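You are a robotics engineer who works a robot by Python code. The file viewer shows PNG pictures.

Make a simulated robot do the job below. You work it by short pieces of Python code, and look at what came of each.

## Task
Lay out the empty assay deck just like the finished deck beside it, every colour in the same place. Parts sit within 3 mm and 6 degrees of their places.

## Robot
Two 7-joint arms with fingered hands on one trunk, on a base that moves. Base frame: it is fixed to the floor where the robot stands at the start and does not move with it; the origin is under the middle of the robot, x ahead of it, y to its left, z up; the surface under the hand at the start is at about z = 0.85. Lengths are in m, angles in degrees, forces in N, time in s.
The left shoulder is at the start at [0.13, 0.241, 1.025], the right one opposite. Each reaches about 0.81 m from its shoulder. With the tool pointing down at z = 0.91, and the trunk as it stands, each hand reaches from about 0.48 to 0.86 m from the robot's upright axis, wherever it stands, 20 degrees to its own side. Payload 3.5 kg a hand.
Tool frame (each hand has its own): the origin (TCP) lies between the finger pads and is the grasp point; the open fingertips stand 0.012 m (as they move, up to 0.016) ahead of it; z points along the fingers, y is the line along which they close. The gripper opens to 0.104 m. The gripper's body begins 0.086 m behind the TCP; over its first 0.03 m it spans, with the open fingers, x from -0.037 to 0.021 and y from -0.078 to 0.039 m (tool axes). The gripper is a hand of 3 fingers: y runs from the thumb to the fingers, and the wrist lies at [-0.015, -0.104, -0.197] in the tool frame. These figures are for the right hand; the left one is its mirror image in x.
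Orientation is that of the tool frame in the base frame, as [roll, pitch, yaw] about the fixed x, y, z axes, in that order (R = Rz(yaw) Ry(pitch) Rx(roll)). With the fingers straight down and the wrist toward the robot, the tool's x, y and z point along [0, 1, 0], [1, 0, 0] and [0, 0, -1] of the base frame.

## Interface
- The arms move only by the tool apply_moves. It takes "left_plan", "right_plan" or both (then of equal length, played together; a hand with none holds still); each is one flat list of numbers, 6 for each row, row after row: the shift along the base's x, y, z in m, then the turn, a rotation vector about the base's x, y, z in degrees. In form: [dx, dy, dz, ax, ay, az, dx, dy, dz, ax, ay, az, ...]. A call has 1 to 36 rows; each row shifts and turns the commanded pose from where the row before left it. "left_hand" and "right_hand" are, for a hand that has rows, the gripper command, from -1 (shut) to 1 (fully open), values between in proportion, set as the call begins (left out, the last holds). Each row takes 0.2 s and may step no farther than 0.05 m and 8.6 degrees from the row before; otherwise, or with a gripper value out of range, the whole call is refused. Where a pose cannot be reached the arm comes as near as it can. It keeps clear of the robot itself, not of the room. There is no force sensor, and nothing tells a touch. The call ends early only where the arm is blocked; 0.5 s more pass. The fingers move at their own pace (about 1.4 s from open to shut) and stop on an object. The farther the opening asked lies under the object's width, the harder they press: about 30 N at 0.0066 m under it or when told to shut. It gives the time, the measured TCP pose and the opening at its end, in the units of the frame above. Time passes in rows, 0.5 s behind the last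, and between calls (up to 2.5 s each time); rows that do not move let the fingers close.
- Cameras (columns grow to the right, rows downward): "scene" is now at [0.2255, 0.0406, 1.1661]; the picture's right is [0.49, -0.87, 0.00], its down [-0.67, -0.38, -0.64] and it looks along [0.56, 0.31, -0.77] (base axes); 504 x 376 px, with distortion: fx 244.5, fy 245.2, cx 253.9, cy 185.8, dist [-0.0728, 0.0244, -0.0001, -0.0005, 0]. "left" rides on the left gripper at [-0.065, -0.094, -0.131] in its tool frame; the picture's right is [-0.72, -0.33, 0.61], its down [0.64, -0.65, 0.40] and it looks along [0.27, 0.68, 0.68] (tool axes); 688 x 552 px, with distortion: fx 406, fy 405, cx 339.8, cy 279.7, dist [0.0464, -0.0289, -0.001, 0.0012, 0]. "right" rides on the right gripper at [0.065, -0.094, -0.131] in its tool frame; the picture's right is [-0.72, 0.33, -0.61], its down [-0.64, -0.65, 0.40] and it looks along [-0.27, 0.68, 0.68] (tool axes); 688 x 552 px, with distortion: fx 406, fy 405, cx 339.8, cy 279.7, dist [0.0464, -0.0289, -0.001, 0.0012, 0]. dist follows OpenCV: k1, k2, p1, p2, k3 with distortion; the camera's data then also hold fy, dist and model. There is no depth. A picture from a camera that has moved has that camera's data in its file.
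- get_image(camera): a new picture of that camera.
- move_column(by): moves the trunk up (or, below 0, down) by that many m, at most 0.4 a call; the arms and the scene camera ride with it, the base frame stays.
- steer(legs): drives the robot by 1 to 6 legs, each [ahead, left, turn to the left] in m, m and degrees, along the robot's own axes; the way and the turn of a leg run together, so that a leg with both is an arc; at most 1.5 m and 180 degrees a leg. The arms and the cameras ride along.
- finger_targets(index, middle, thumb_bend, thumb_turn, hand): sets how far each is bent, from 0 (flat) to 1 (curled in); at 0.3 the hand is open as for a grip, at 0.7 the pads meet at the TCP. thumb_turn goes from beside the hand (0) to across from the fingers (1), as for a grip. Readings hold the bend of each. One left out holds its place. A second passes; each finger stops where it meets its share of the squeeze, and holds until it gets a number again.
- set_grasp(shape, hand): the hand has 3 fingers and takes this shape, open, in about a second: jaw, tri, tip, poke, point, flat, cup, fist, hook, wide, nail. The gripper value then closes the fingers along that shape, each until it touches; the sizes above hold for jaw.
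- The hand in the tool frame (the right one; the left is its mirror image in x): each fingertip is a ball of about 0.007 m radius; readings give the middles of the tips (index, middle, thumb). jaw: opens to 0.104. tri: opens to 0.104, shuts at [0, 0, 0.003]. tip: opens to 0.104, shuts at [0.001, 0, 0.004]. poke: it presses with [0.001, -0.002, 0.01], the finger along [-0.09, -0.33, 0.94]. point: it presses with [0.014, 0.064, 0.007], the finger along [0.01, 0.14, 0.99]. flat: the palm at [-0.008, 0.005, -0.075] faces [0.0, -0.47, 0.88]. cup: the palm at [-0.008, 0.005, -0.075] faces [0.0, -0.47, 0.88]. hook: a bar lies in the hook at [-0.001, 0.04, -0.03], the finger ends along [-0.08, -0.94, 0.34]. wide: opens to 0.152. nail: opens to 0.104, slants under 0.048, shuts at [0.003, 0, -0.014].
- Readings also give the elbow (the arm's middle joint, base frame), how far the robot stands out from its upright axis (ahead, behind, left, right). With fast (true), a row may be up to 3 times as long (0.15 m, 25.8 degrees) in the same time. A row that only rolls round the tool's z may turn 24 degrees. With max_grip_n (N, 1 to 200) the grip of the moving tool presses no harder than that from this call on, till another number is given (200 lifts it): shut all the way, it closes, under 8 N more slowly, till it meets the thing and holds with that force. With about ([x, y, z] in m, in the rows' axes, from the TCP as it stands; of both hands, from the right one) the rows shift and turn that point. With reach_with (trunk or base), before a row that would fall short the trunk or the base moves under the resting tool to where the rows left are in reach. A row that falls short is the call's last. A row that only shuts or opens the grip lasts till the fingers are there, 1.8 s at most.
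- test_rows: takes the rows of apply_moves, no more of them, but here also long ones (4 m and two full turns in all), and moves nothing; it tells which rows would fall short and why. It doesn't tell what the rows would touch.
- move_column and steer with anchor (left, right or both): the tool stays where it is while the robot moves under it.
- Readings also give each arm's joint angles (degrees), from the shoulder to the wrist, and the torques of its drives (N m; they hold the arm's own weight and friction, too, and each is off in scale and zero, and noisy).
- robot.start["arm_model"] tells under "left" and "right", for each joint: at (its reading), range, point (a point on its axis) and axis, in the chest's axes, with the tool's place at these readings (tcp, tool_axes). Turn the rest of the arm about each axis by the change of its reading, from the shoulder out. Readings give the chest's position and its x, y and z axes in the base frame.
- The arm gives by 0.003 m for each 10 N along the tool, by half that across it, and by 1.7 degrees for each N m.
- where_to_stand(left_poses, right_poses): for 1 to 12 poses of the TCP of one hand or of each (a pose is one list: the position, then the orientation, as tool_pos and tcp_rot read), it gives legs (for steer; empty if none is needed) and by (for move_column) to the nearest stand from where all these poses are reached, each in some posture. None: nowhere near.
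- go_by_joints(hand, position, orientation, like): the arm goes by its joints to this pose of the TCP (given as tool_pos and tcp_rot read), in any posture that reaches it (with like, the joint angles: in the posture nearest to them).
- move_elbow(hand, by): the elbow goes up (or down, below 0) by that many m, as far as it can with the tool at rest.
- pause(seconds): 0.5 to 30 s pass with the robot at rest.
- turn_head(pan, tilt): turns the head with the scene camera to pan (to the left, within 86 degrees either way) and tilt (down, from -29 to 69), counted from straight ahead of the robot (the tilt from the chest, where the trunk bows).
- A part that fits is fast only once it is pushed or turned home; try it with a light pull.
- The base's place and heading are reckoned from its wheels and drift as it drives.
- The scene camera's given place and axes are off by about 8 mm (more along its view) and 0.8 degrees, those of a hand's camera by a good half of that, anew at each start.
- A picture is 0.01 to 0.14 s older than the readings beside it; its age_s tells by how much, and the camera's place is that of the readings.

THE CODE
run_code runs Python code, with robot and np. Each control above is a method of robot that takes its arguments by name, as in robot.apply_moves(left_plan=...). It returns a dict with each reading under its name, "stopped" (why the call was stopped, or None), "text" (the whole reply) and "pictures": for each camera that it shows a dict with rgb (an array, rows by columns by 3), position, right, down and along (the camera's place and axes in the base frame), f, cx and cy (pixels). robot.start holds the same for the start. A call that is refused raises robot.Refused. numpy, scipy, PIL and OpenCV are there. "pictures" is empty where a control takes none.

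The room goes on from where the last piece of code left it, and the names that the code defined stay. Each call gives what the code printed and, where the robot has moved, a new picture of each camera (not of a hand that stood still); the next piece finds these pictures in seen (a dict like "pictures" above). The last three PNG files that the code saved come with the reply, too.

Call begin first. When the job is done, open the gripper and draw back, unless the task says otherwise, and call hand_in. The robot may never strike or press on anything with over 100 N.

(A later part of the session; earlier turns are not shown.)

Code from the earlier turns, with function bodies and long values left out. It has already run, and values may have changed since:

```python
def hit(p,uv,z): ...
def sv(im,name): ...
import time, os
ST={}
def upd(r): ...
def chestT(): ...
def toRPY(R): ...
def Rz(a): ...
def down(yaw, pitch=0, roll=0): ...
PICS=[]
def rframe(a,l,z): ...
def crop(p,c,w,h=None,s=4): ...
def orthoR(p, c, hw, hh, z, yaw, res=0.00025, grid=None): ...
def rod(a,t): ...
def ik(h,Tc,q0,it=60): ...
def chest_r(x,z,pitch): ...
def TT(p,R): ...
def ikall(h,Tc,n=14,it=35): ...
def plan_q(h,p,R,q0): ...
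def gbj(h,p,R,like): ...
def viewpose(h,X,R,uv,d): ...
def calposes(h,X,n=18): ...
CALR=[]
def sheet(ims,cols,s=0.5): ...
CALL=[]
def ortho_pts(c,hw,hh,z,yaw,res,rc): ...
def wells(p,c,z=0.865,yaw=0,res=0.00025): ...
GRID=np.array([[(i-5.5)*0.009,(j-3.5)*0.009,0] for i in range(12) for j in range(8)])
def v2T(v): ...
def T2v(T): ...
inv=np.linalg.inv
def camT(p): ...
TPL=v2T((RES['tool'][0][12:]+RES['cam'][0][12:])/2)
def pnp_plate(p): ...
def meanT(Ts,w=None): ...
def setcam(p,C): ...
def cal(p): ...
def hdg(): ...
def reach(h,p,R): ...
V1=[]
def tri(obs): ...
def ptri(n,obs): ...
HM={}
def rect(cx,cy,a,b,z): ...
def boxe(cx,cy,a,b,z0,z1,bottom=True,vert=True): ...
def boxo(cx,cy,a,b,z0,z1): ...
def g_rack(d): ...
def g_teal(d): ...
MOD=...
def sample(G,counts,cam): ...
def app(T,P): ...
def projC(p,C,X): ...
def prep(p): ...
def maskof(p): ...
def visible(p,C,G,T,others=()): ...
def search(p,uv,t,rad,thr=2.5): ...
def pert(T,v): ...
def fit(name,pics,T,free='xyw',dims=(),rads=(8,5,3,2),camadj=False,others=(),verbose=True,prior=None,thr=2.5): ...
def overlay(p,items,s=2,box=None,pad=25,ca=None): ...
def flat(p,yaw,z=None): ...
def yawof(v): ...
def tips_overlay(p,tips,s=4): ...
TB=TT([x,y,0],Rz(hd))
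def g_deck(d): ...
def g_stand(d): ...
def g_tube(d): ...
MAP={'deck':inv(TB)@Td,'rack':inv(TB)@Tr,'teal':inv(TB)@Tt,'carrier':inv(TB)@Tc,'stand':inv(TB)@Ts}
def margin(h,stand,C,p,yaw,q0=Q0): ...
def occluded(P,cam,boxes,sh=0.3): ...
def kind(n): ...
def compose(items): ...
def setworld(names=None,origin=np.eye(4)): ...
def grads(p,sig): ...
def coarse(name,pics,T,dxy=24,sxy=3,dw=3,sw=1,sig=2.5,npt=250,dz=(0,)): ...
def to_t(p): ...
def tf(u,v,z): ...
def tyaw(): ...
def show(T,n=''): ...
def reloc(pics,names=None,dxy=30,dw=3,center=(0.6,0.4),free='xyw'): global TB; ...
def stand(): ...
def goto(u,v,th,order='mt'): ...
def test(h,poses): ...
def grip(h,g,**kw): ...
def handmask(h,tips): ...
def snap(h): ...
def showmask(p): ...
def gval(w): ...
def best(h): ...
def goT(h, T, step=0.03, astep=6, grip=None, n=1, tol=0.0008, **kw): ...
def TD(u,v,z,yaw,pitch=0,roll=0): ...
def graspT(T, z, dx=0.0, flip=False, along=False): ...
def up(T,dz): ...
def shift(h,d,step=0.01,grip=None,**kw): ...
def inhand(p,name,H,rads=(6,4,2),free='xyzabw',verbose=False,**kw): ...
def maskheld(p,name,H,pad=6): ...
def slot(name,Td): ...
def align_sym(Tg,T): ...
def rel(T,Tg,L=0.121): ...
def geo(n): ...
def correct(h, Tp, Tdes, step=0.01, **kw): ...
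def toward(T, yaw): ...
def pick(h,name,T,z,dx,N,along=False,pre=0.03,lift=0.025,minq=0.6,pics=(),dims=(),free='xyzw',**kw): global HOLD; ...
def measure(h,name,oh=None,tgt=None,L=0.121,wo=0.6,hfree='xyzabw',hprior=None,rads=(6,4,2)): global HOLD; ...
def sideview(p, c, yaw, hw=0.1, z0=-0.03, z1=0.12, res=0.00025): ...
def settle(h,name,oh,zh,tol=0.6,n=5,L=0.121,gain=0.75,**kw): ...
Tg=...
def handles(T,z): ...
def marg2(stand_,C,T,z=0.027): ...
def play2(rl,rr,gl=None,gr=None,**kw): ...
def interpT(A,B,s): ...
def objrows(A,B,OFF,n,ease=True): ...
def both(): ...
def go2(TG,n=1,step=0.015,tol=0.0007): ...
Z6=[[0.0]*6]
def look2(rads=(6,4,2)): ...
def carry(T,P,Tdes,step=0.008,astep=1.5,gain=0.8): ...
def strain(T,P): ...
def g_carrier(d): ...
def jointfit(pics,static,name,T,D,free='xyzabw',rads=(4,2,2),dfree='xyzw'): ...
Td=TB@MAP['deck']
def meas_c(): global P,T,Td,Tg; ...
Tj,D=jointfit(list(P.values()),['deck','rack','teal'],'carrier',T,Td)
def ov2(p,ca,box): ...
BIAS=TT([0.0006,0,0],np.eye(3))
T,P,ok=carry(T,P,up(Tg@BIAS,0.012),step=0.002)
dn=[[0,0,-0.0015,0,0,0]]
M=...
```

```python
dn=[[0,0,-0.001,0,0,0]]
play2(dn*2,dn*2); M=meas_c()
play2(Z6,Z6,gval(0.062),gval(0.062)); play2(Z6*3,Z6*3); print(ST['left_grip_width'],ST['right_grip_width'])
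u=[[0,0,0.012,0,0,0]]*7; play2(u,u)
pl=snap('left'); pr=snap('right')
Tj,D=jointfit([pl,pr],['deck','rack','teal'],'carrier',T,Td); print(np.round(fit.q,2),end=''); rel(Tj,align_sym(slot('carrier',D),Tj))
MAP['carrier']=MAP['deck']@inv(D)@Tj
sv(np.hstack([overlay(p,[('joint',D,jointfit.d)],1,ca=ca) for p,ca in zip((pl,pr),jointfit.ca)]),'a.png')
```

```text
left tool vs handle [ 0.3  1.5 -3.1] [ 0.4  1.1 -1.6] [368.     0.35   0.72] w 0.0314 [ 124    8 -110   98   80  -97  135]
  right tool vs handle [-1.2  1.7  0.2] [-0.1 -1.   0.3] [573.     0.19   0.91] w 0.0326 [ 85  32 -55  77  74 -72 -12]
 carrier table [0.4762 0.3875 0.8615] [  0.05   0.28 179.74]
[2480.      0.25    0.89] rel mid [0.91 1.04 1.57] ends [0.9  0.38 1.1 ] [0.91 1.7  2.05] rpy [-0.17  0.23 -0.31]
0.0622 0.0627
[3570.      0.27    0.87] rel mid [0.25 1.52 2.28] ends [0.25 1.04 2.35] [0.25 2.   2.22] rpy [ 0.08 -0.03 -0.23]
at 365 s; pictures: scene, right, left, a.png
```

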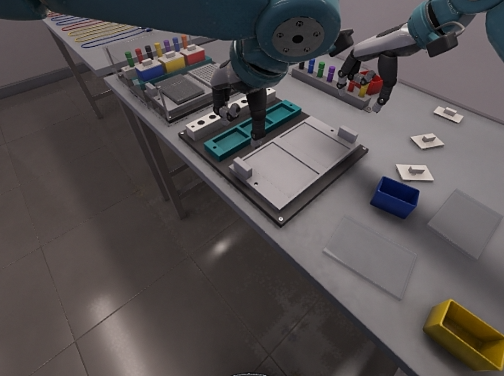

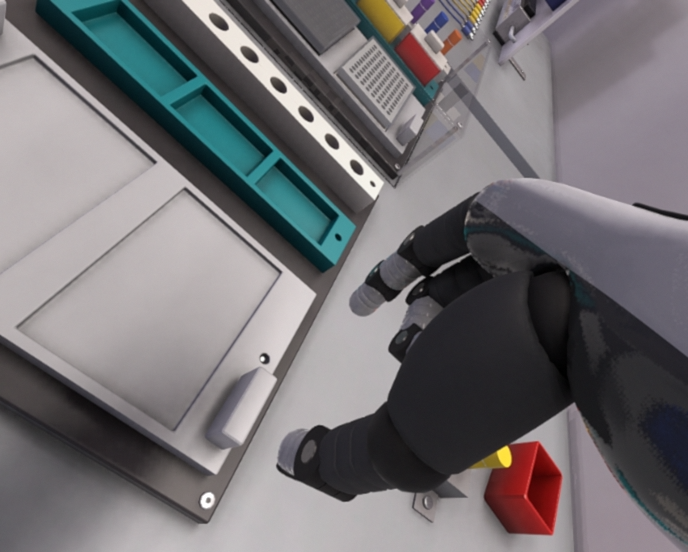

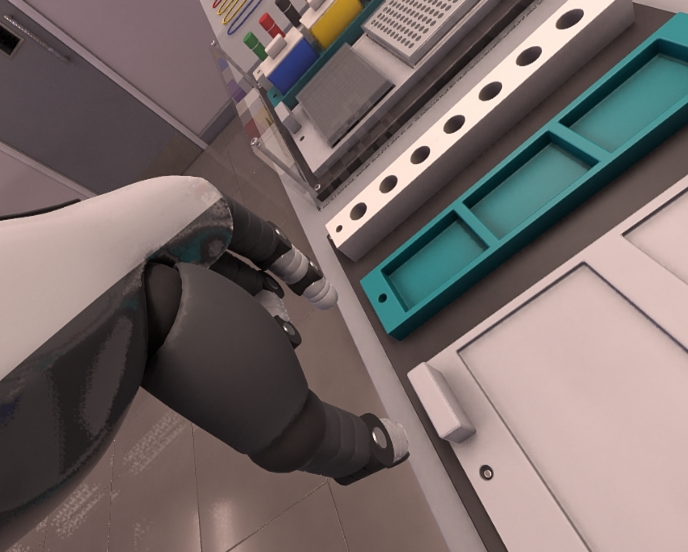

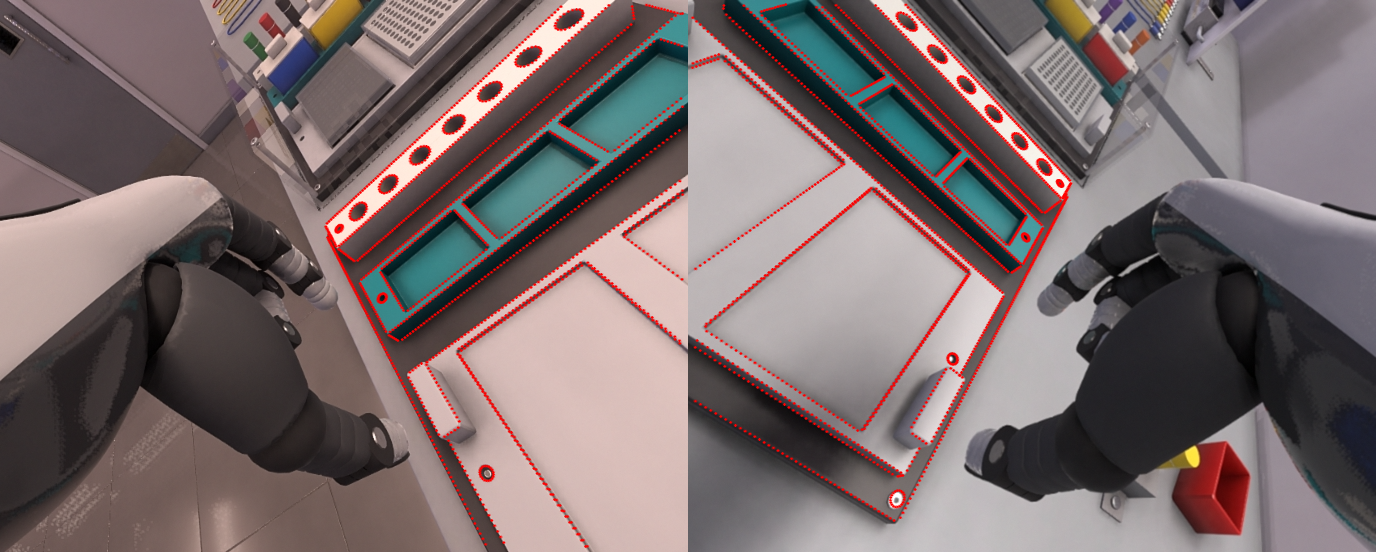

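```python
goT('left',TD(0.2,0.5,1.06,50))
goT('left',TT(rframe(0.45,0.3,1.10),down(hdg()-20)))
upd(robot.set_grasp(shape='jaw',hand='left')); upd(robot.set_grasp(shape='jaw',hand='right'))
for p in CALR: p['mask']=HM['right']
for p in CALL: p['mask']=HM['left']
def g_trough(d):
    H=d['H']; r=3.5
    def rr(a,b,z): return [((-a/2+r,k*b/2,z),(a/2-r,k*b/2,z)) for k in(1,-1)]+[((k*a/2,-b/2+r,z),(k*a/2,b/2-r,z)) for k in(1,-1)]
    s=rr(d['L'],d['W'],H-0.6)+rr(d['L']-2*d['t'],d['W']-2*d['t'],H-0.6)+rr(d['Lb'],d['Wb'],0.8)
    return dict(segs=s,boxes=[boxo(0,0,min(d['L'],d['Lb']),min(d['W'],d['Wb']),0.8,H-0.6)])
MOD['trough']=(g_trough,dict(L=68,W=44,H=42,t=2.2,Lb=68,Wb=44))
sv(np.hstack([orthoR(CALL[k],(0.36,0.04),0.07,0.07,0.892,8.5,0.0002,0.01) for k in(7,9)]),'a.png')
sv(np.hstack([crop(CALL[9],(545,420),200,260,3),crop(CALR[17],(160,155),200,260,3)]),'b.png')
sv(np.hstack([crop(V1[7],(610,235),170,170,4),crop(PICS[96],(85,85),170,170,4)]),'c.png')
```

```text
left at [0.2007 0.5011 1.0597] err [ 0.5  1.2 -0.3] [ 0.05 -0.55 -0.23] q [145  56 -97 127  88 -90  77] w 0.0622
left at [0.1292 0.5466 1.1016] err [-0.7 -0.5  1.6] [0.25 0.2  0.2 ] q [145  74 -89 118 102 -87  29] w 0.0622
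at 370 s; pictures: scene, right, left, a.png, b.png, c.png
```

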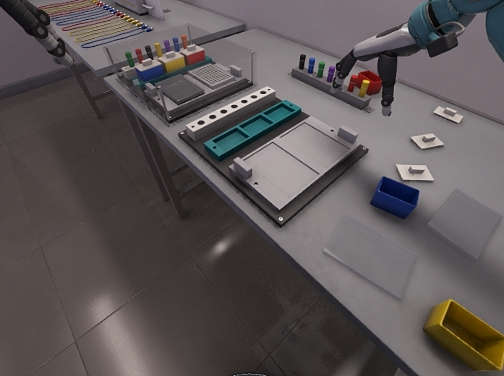

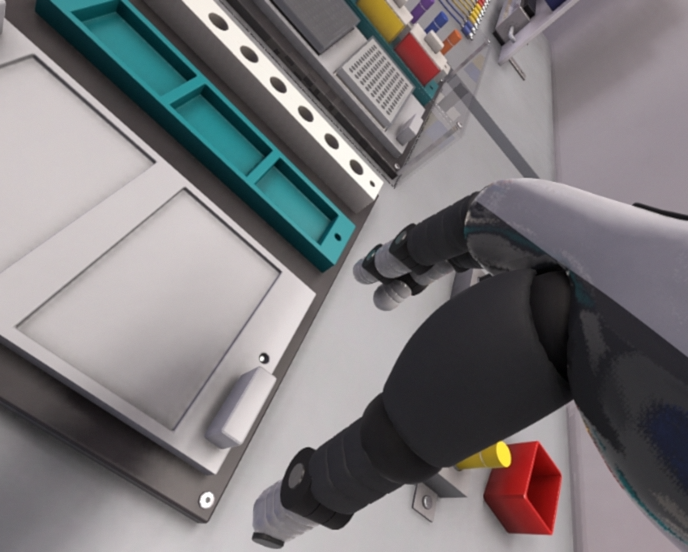

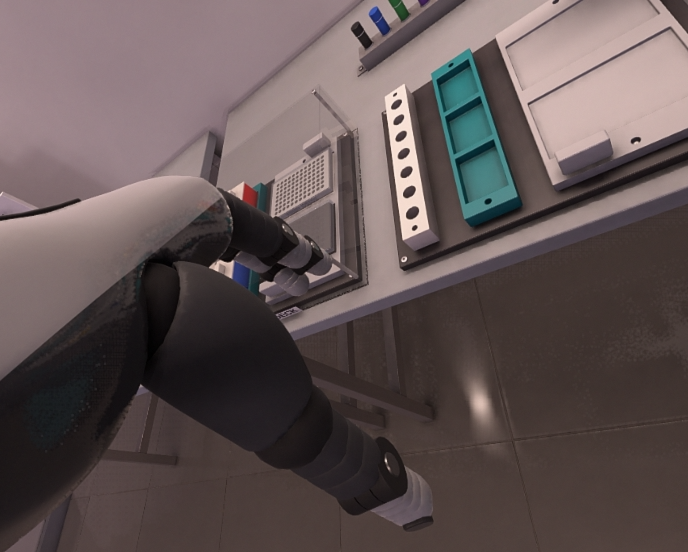

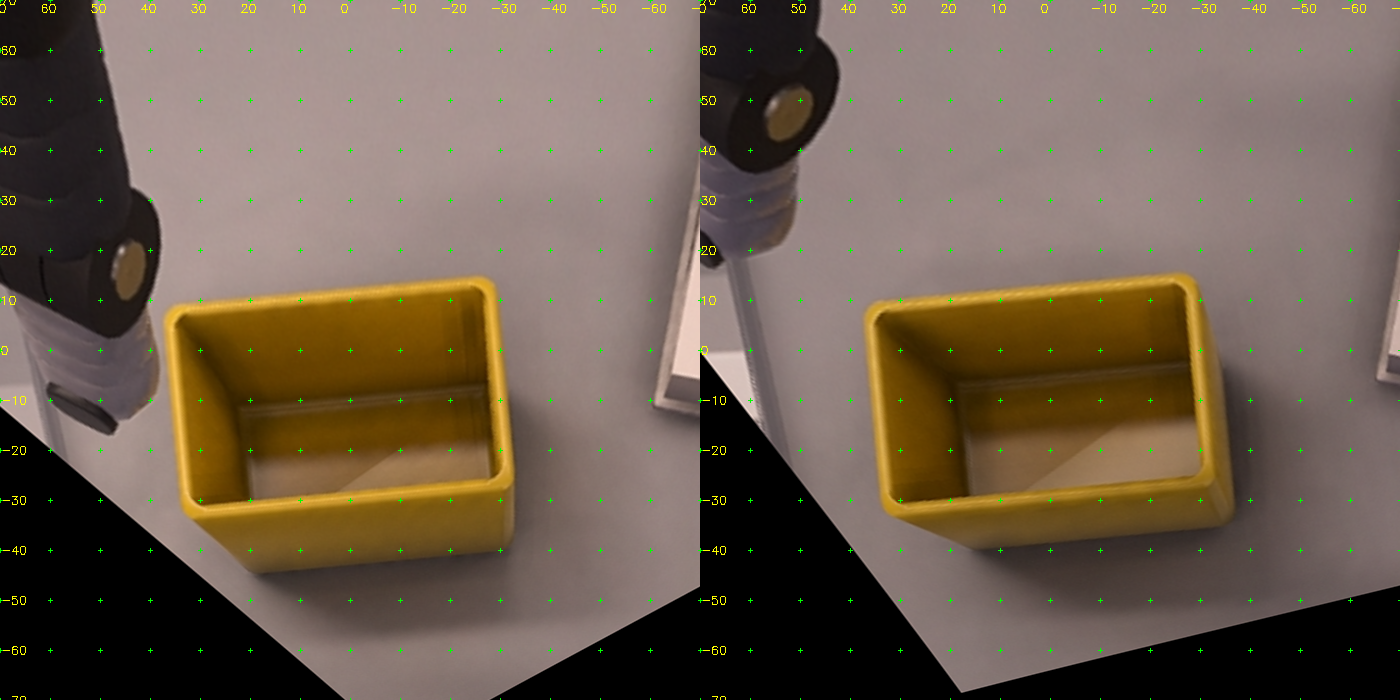

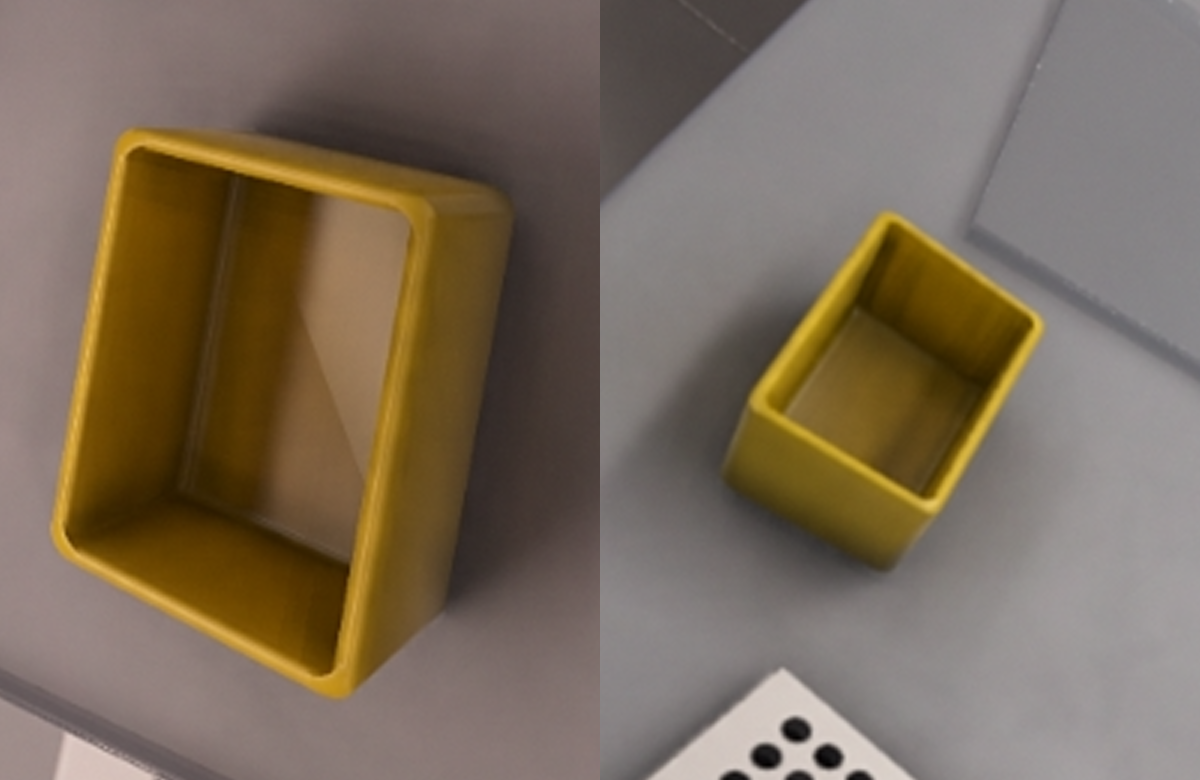

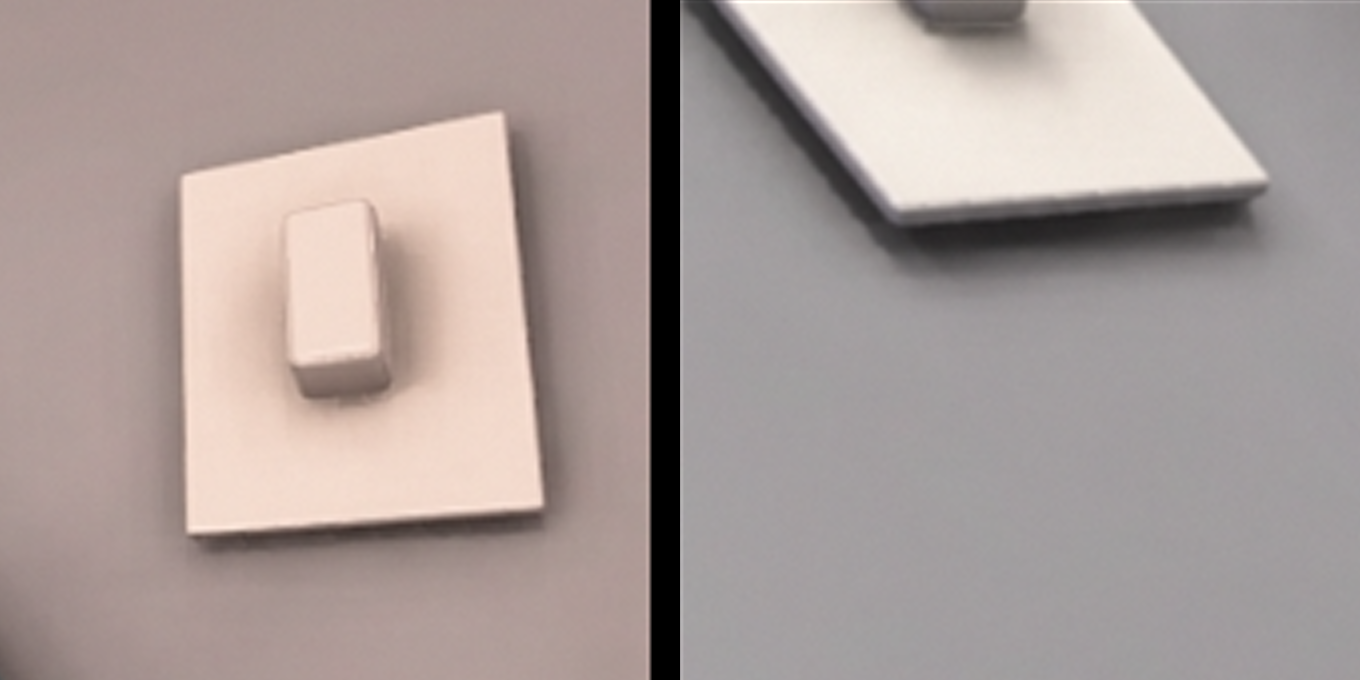

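```python
c0=np.array([0.36,0.04,0])+Rz(8.5)@[-0.009,0.002,0]
MOD['trough'][1].update(L=66.5,W=42.5,H=42,Lb=66.5,Wb=42.5)
CP=CALR[7:]+CALL
Ty=fit('trough',CP,flat(c0,103,0.8497),'xyw',rads=(5,4,3))
Ty=fit('trough',CP,Ty,'xyw',dims=['L','W','H','t','Lb','Wb'],rads=(4,3,2,2),camadj=True); MOD['trough'][1].update(fit.d); cay=fit.ca
sv(np.hstack([overlay(CALL[9],[('trough',Ty)],3,box=(445,290,645,550),ca=cay[11+9]),overlay(CALR[17],[('trough',Ty)],3,box=(60,25,260,285),ca=cay[10])]),'a.png')
def g_plate(d):
    c=[((x*1000,y*1000,d['H']),d['r']) for x,y,_ in GRID[[0,3,7,24,27,31,40,43,47,64,68,71,88,92,95]]]
    s=rect(0,0,d['L'],d['W'],d['H'])+rect(0,0,d['Lb'],d['Wb'],0)+rect(0,0,d['Lb'],d['Wb'],d['hs'])
    return dict(segs=s,circ=c,boxes=[boxo(0,0,d['L'],d['W'],0,d['H']),boxo(0,0,d['Lb'],d['Wb'],0,d['hs'])])
MOD['plate']=(g_plate,dict(L=124,W=82,H=13.8,Lb=127.8,Wb=85.5,hs=2.4,r=3.3))
Tw=flat(TPL[:3,3],yawof(TPL[:3,0]),0.8493)
Tw=fit('plate',CALR+CALL,Tw,'xyzw',dims=['L','W','Lb','Wb','r'],rads=(3,2,2),camadj=True); MOD['plate'][1].update(fit.d); caw=fit.ca
sv(np.vstack([overlay(CALL[15],[('plate',Tw)],4,box=(380,20,688,280),ca=caw[18+15])[:700],overlay(CALR[9],[('plate',Tw)],4,box=(60,60,368,220),ca=caw[9])]),'b.png')
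sv(np.hstack([orthoR(CALL[k],(0.54,0.14),0.09,0.09,0.858,8.5,0.00025,0.01) for k in(3,17)]),'c.png')
```

```text
trough n 3151 med|r| 0.65 in<0.7 0.54 pos(r) [ 0.278  -0.2568  0.8497] rpy(r) [ 0.    0.   51.02] sd [0.03 0.04 0.09]
trough n 3231 med|r| 0.13 in<0.7 0.96 pos(r) [ 0.2785 -0.2567  0.8497] rpy(r) [ 0.    0.   50.94] sd [0.12 0.15 0.07]
    {'L': 67.24, 'W': 43.31, 'H': 41.31, 't': 2.28, 'Lb': 68.08, 'Wb': 44.02} [0.11 0.07 0.2  0.04 0.24 0.18]
plate n 22876 med|r| 0.14 in<0.7 0.94 pos(r) [ 0.2429 -0.3951  0.8493] rpy(r) [  0.     0.   -55.12] sd [0.1  0.1  0.13 0.02]
    {'L': 123.58, 'W': 81.44, 'Lb': 127.56, 'Wb': 85.09, 'r': 3.04} [0.06 0.05 0.07 0.05 0.01]
at 370 s; pictures: a.png, b.png, c.png
```

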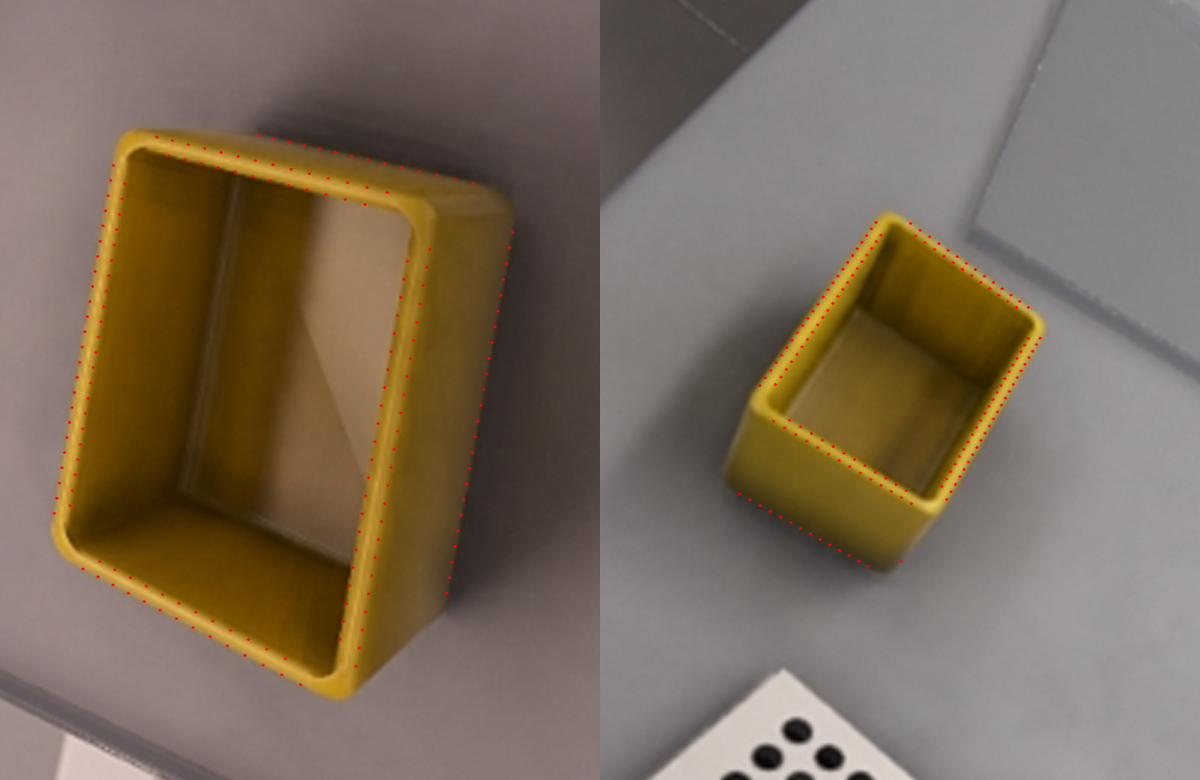

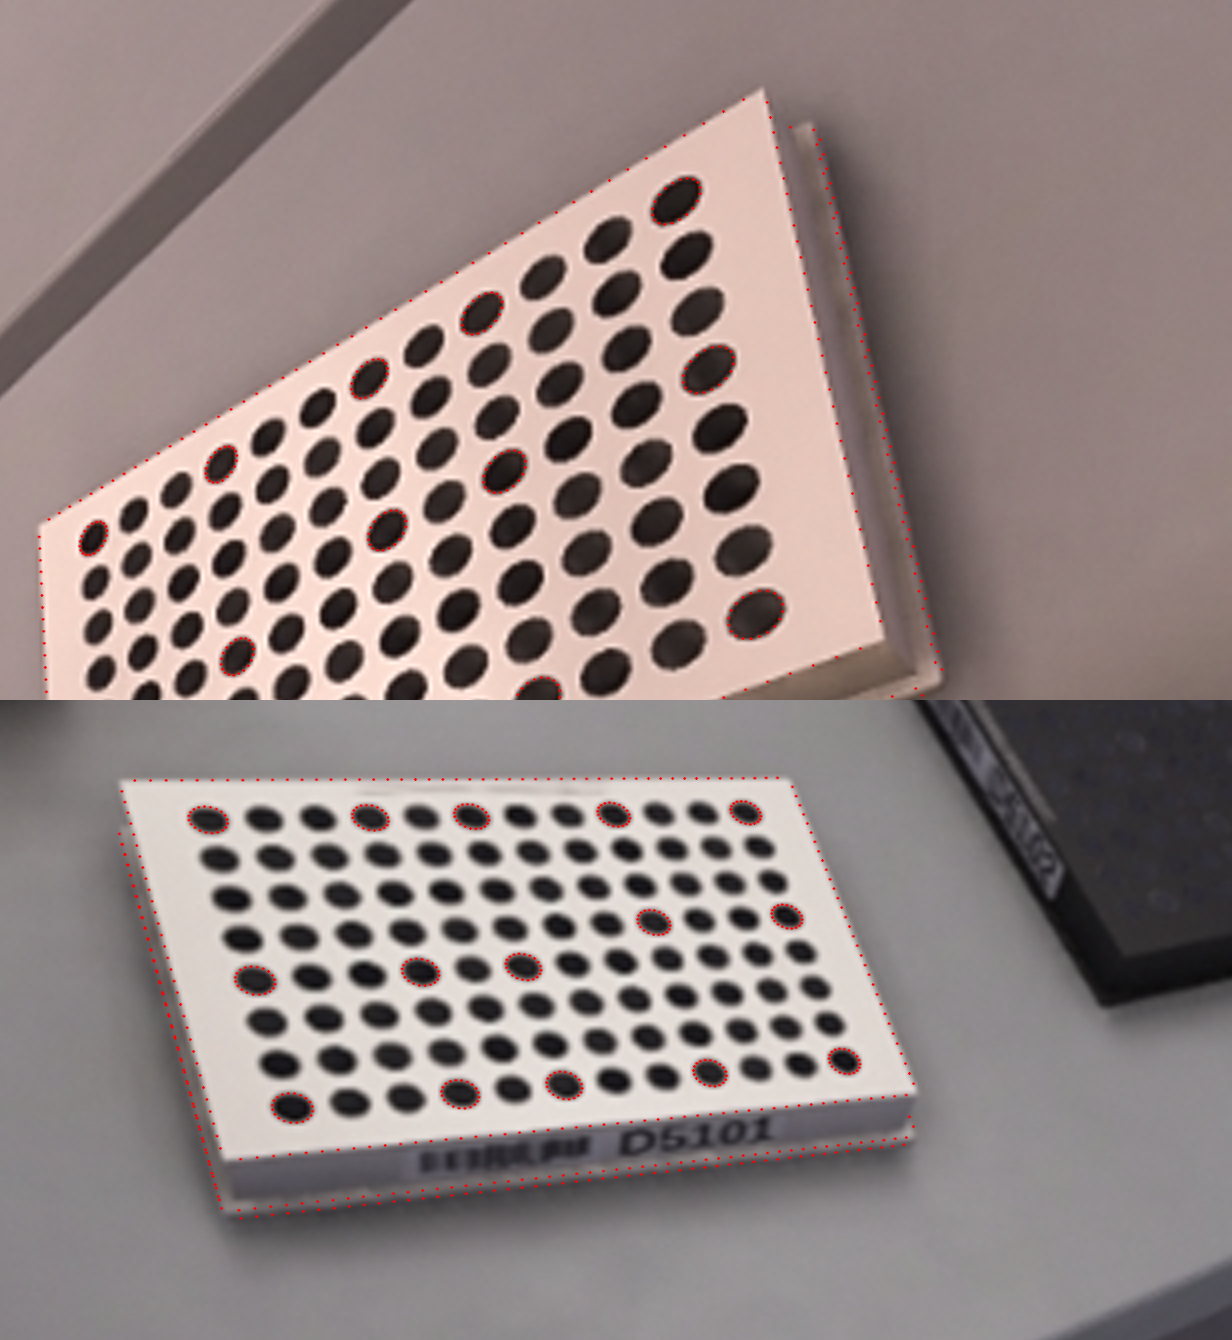

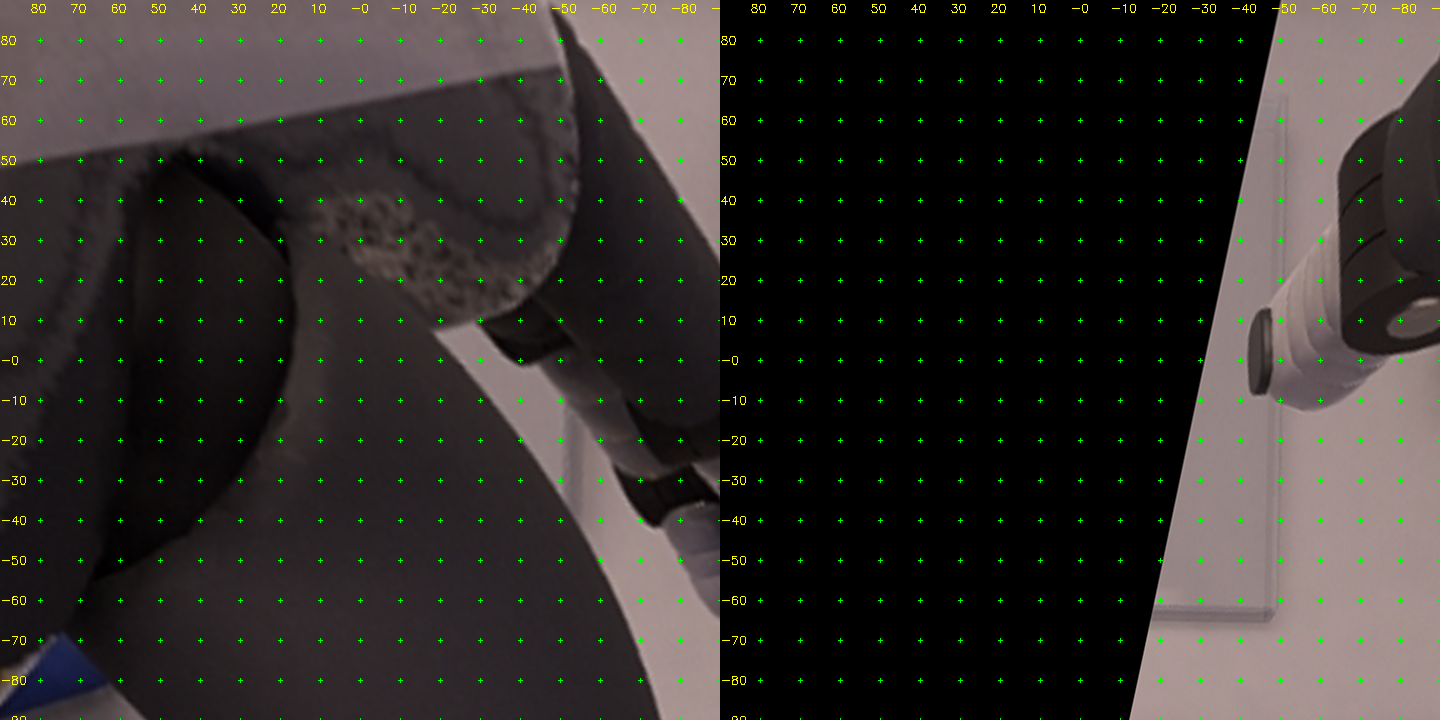

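```python
V3=[]
for a in((0.45,0.33,1.02,60,-10),(0.42,0.25,1.02,45,-15),(0.5,0.15,1.04,30,-15),(0.55,0.12,1.0,20,-10),(0.66,0.12,1.0,30,0),(0.74,0.33,1.03,40,0),(0.6,0.3,1.03,45,0)):
    T=TD(*a); e,m,q=reach('right',T[:3,3],T[:3,:3])
    if e>1 or m<8: print('skip',a,e,m,q); continue
    V3.append(goT('right',T))
pl=snap('left')
sv(sheet([p['rgb'] for p in V3[:4]],2,1),'a.png');sv(sheet([p['rgb'] for p in V3[4:]],2,1),'b.png')
```

```text
right at [0.4507 0.3291 1.0203] err [ 0.8 -0.7  0.3] [ 0.13 -0.07 -0.43] q [ 106   24  -62   99   73 -102   50] w 0.1032
right at [0.42   0.2498 1.0215] err [-0.  -0.2  1.5] [-0.2   0.09  0.13] q [ 118   35  -74  114   89 -102   75] w 0.1032
right at [0.5006 0.1508 1.0381] err [ 0.5  1.  -1.9] [0.44 0.28 0.26] q [ 124   57  -76  119   93 -105   73] w 0.1032
right at [0.5479 0.1199 1.0013] err [-2.1 -0.5  1.3] [-0.19  0.01 -0.07] q [ 122   66  -81  123   83 -101   76] w 0.1032
right at [0.6607 0.1217 0.9987] err [ 0.4  1.8 -1.3] [-0.07  0.06 -0.23] q [116  70 -81 109  72 -84  50] w 0.1032
right at [0.741  0.3298 1.0314] err [1.  0.  1.4] [ 0.37 -0.15  0.2 ] q [115  24 -78  41  72 -73  19] w 0.1032
right at [0.6002 0.299  1.0282] err [ 0.3 -1.  -1.8] [-0.07 -0.12 -0.43] q [118  41 -81  92  73 -83  49] w 0.1032
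at 381 s; pictures: scene, right, a.png, b.png
```

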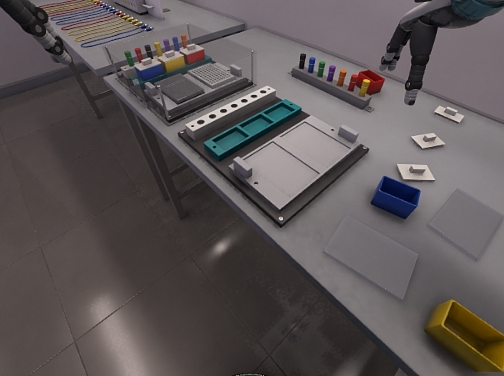

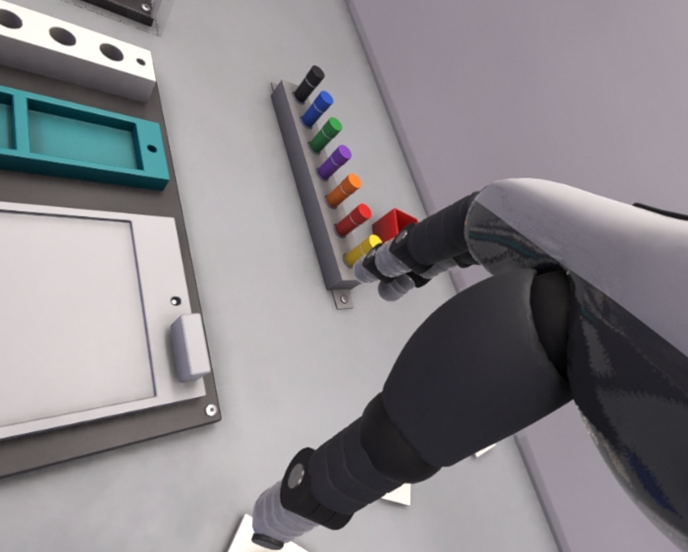

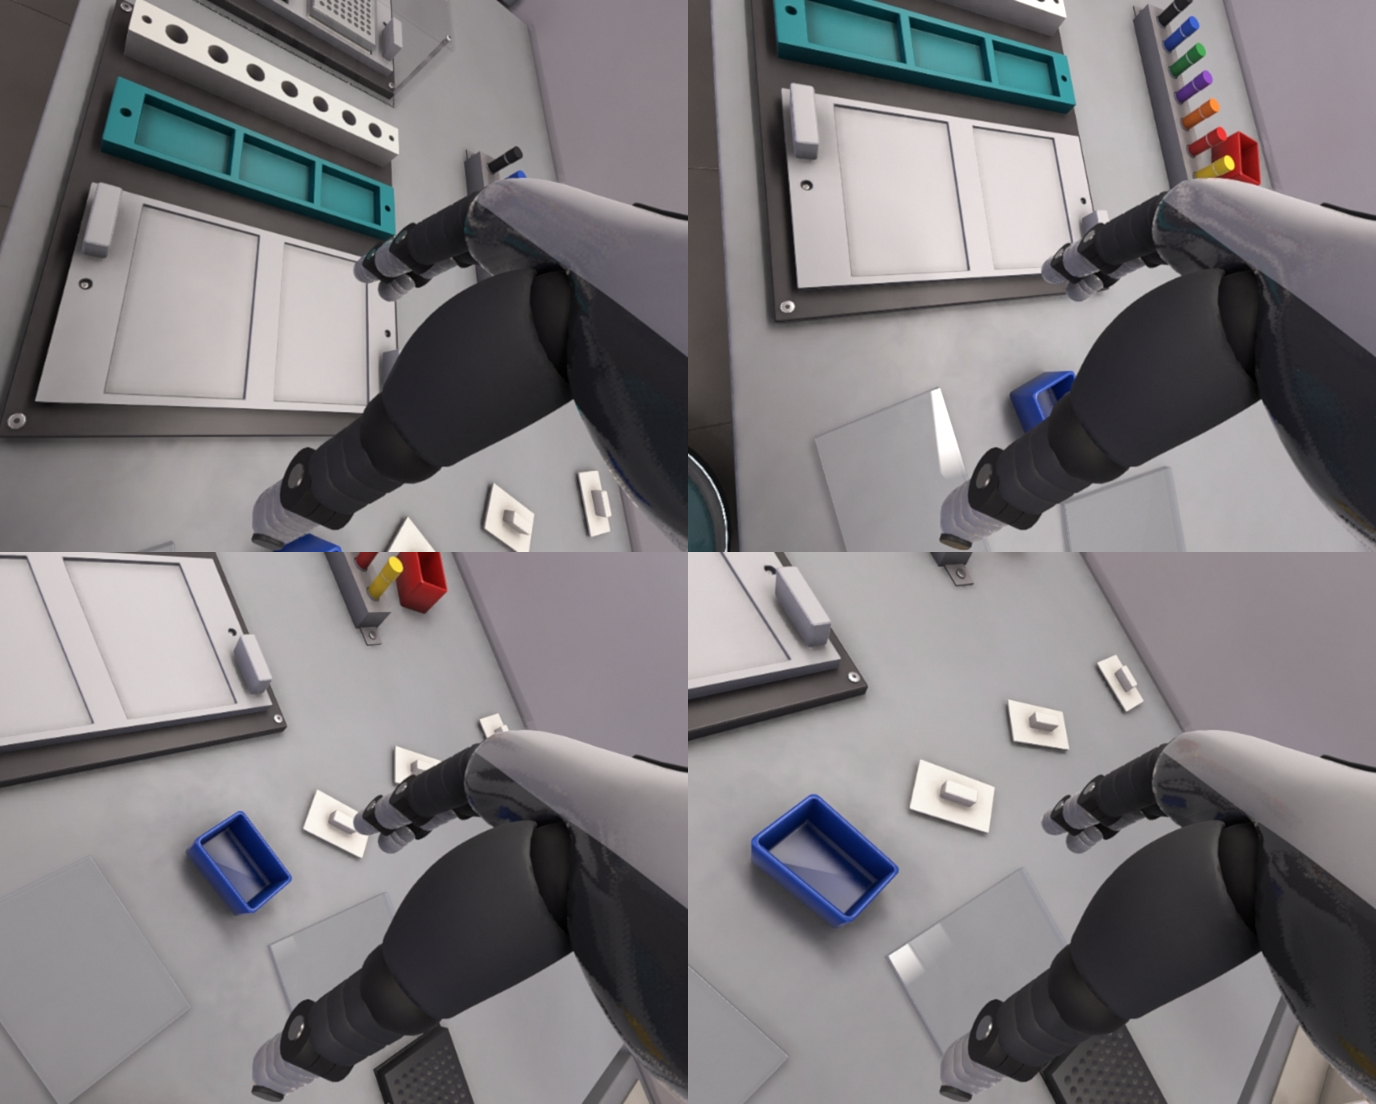

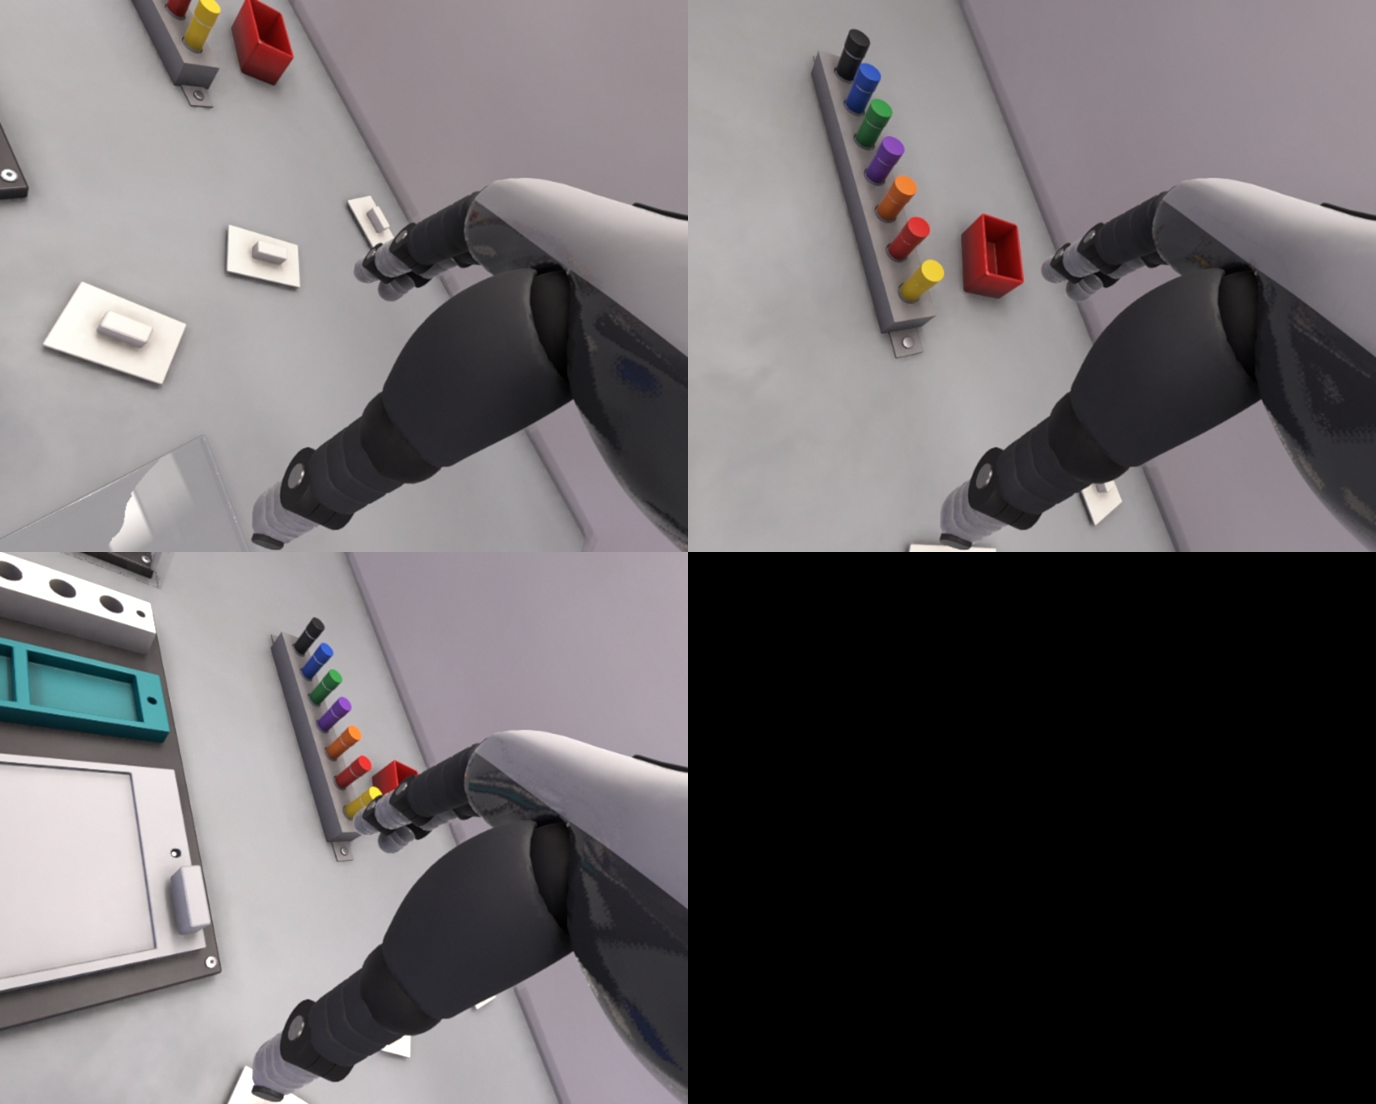

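```python
def baked(pics,ca):
    out=[]
    for p,c in zip(pics,ca):
        q=dict(p); setcam(q,pert(camT(p),c)); out.append(q)
    return out
def refit(pics,names,it=2,free='xyzw',anchor=None):
    global TB
    for k in range(it):
        O=TT([0.6,0.4,0.86],np.eye(3)); setworld(None,O); T=fit('world',pics,TB@O,'xyzw',rads=(3,2),camadj=True,verbose=False); q=fit.q
        Tb=T@inv(O); B=baked(pics,fit.ca)
        for n in names:
            oth=[(geo(m),Tb@MAP[m]) for m in MAP if m!=n and np.linalg.norm((MAP[m]-MAP[n])[:2,3])<0.25]
            N=inv(Tb)@fit(kind(n),B,Tb@MAP[n],free,rads=(3,2),others=oth,verbose=False)
            if k==it-1: print(n,N[:3,3].round(4),toRPY(N[:3,:3]).round(2),np.round(fit.q,2))
            MAP[n]=N
    TB=Tb.copy(); dz=TB[2,3]; TB[2,3]=0; print('world q',np.round(q,2),'dz',round(dz*1000,2)); return B
for n in('rack','teal','carrier'): MAP[n]=TT(MAP[n][:3,3],Rz(yawof(MAP[n][:3,0])))
pk=[p for p in PICS[-40:] if p['cam']!='scene' and p['base'][2]==ST['robot x, y, heading'][2]]
use=V3+[pl,pr]+[[p for p in pk if p['cam']=='left' and abs(p['T'][2,3]-0.975)<0.01][-1]]
B=refit(use,['deck','rack','teal','carrier','stand'],it=3)
def corners(p,uv,z):
    X=hit(p,uv,z); c=X.mean(0); e=[X[(i+1)%4]-X[i] for i in range(4)]; L=[np.linalg.norm(x) for x in e]; i=0 if L[0]+L[2]>L[1]+L[3] else 1
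    print(np.round(L,4)); return c,yawof(e[i]-e[i+2])
c,yw=corners(V3[3],[(64,290),(126,242),(210,318),(158,370)],0.891); Tb_=fit('trough',B[2:4],flat(c,yw,0.8497),'xyw',rads=(5,3,2)); MAP['trough_blue']=inv(TB)@Tb_; show(Tb_,'blue')
c,yw=corners(V3[5],[(293,214),(329,223),(335,275),(297,267)],0.891); Tb_=fit('trough',B[4:7],flat(c,yw,0.8497),'xyw',rads=(5,3,2)); MAP['trough_red']=inv(TB)@Tb_; show(Tb_,'red')
def g_cap(d): # origin: middle of the plate's top face
    s=rect(0,0,d['L'],d['W'],0)+rect(0,0,d['ka'],d['kb'],d['kh'])
    return dict(segs=s,boxes=[boxo(0,0,d['L'],d['W'],-2,0),boxo(0,0,d['ka'],d['kb'],0,d['kh'])])
MOD['cap']=(g_cap,dict(L=68,W=44,ka=28,kb=11,kh=11))
CAP=[]
for p,uv in((V3[4],[(81,282),(186,325),(163,383),(44,345)]),(V3[4],[(229,226),(299,246),(298,288),(226,272)]),(V3[3],[(409,110),(430,102),(455,152),(434,161)])):
    c,yw=corners(p,uv,0.8555); CAP.append(flat(c,yw,0.8555))
T=fit('cap',B[2:5],CAP[0],'xyzw',dims=['L','W','ka','kb','kh'],rads=(6,4,3,2)); MOD['cap'][1].update(fit.d)
for k in range(3):
    CAP[k]=fit('cap',B[:6],flat(CAP[k][:3,3],yawof(CAP[k][:3,0]),T[2,3]),'xyzw',rads=(5,3,2)); MAP['cap_%d'%k]=inv(TB)@CAP[k]; show(CAP[k])
setworld(); sv(np.hstack([overlay(p,[('world',TB)],1) for p in(B[3],B[4])]),'a.png')
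```

```text
deck [0.4765 0.4679 0.8606] [0.   0.   0.16] [1615.      0.25    0.86]
rack [0.4763 0.5974 0.8622] [   0.      0.   -179.91] [2300.      0.22    0.97]
teal [0.4765 0.5167 0.8622] [   0.      0.   -179.87] [3448.      0.22    0.93]
carrier [0.4765 0.3866 0.8623] [  0.     0.   179.98] [5129.      0.27    0.9 ]
stand [0.7815 0.5299 0.8495] [ 0.    0.   90.17] [1297.      0.09    0.96]
world q [14526.       0.23     0.9 ] dz -1.31
[0.0413 0.0653 0.0419 0.064 ]
trough n 336 med|r| 0.23 in<0.7 0.86 pos(r) [ 0.5012 -0.2261  0.8497] rpy(r) [   0.      0.   -117.06] sd [0.08 0.11 0.24]
blue table [0.524  0.1924 0.8497] [  0.     0.   -74.42]
[0.0438 0.0602 0.0434 0.0578]
trough n 376 med|r| 0.38 in<0.7 0.66 pos(r) [ 0.94   -0.2772  0.8497] rpy(r) [   0.      0.   -149.81] sd [0.16 0.23 0.52]
red table [0.8813 0.452  0.8497] [   0.      0.   -107.17]
[0.0676 0.042  0.067  0.0429]
[0.0688 0.0444 0.0666 0.0436]
[0.0481 0.0707 0.0488 0.068 ]
cap n 313 med|r| 0.13 in<0.7 1.00 pos(r) [ 0.586  -0.3012  0.8544] rpy(r) [  0.     0.   -87.03] sd [0.28 0.19 0.65 0.27]
    {'L': 67.73, 'W': 43.89, 'ka': 26.26, 'kb': 10.62, 'kh': 12.99} [0.28 0.23 0.54 0.34 0.42]
cap n 340 med|r| 0.15 in<0.7 1.00 pos(r) [ 0.5859 -0.3011  0.8546] rpy(r) [  0.     0.   -87.01] sd [0.21 0.15 0.45 0.27]
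 table [0.637  0.1945 0.8546] [  0.     0.   -44.37]
cap n 377 med|r| 0.19 in<0.7 0.98 pos(r) [ 0.6957 -0.369   0.8558] rpy(r) [  0.     0.   -71.11] sd [0.35 0.15 0.36 0.37]
 table [0.7638 0.219  0.8558] [  0.     0.   -28.47]
cap n 322 med|r| 0.22 in<0.7 0.90 pos(r) [ 0.8185 -0.4738  0.8561] rpy(r) [   0.      0.   -130.91] sd [0.75 0.19 0.44 0.59]
 table [0.9251 0.2251 0.8561] [  0.     0.   -88.27]
at 381 s; pictures: a.png
```

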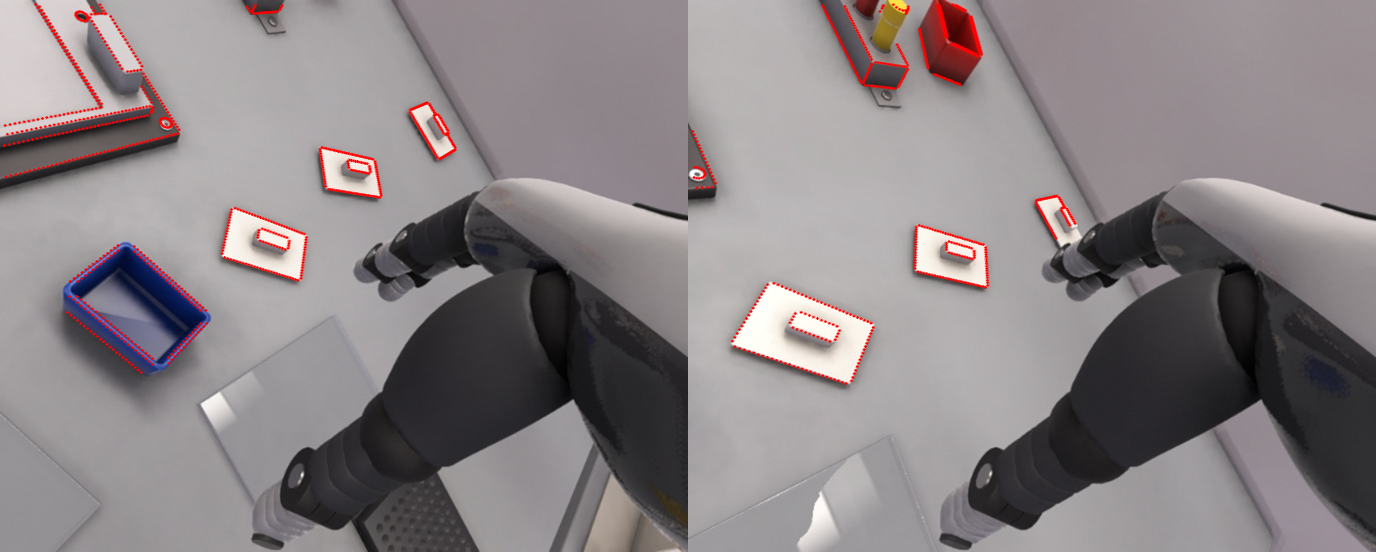

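```python
def chest_now():
    x,y,h=ST['robot x, y, heading']; return inv(TT([x,y,0],Rz(h)))@chestT()
def score(h,st,poses,C=None):
    C=chest_now() if C is None else C; Bi=inv(TT([st[0],st[1],0],Rz(st[2]))@C); ms=[]
    for (u,v,z,yw) in poses:
        rel_=(yw-st[2])*(1 if h=='right' else -1)
        q,e,m=ik(h,Bi@TT([u,v,z],down(yw)),[95,40,-60,90,70,-80,45-0.9*rel_],it=25)
        if e>0.001 or q[5]>0: return -1
        ms.append(min(m,q[3]-15))
    return min(ms)
def find_stand(h,poses,ths=(0,15,30,45,60),us=(0.015,-0.06,-0.14),top=4,vr=(-0.45,0.55)):
    v0=np.mean([p[1] for p in poses]); out=[]; C=chest_now()
    for th in ths:
        for u in us:
            for v in np.round(v0+np.arange(vr[0],vr[1],0.05),2):
                s=score(h,(u,v,th),poses,C)
                if s>0: out.append((round(s),u,float(v),th))
    out.sort(reverse=True); print(out[:top]); return out
t=time.time()
print(stand(),score('right',stand(),[(0.524,0.192,0.88,15.6),(0.524,0.192,0.97,15.6)]),score('right',stand(),[(0.4,0.517,0.9,90),(0.4,0.517,0.97,90)]))
o=find_stand('right',[(0.524,0.192,0.88,15.6),(0.524,0.192,0.97,15.6),(0.4,0.517,0.9,90),(0.4,0.517,0.97,90)],top=8); print(time.time()-t)
o=find_stand('right',[(0.383,0.012,0.88,3),(0.383,0.012,0.97,3)],top=8)
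o=find_stand('right',[(0.881,0.452,0.88,-17),(0.881,0.452,0.97,-17)],top=8)
```

```text
[ 0.00205068  0.01921859 42.63945601] 13.360435302981912 21.0102317784558
[(35, -0.14, 0.4, 15), (34, -0.06, 0.5, 0), (34, -0.06, 0.45, 0), (34, -0.14, 0.45, 15), (33, -0.06, 0.55, 0), (33, -0.14, 0.5, 15), (33, -0.14, 0.5, 0), (33, -0.14, 0.35, 15)]
12.634183168411255
[(43, -0.14, 0.51, 0), (36, -0.14, 0.46, 0), (30, -0.06, 0.51, 0), (30, -0.14, 0.51, 15), (30, -0.14, 0.46, 15), (29, -0.14, 0.41, 0), (23, -0.14, 0.36, 0), (22, -0.14, 0.41, 15)]
[(40, 0.015, 0.6, 60), (39, 0.015, 0.65, 60), (38, 0.015, 0.7, 45), (36, 0.015, 0.7, 60), (36, 0.015, 0.65, 45), (36, 0.015, 0.55, 60), (33, 0.015, 0.6, 45), (31, 0.015, 0.65, 30)]
at 381 s; pictures: none, as the robot has not moved
```

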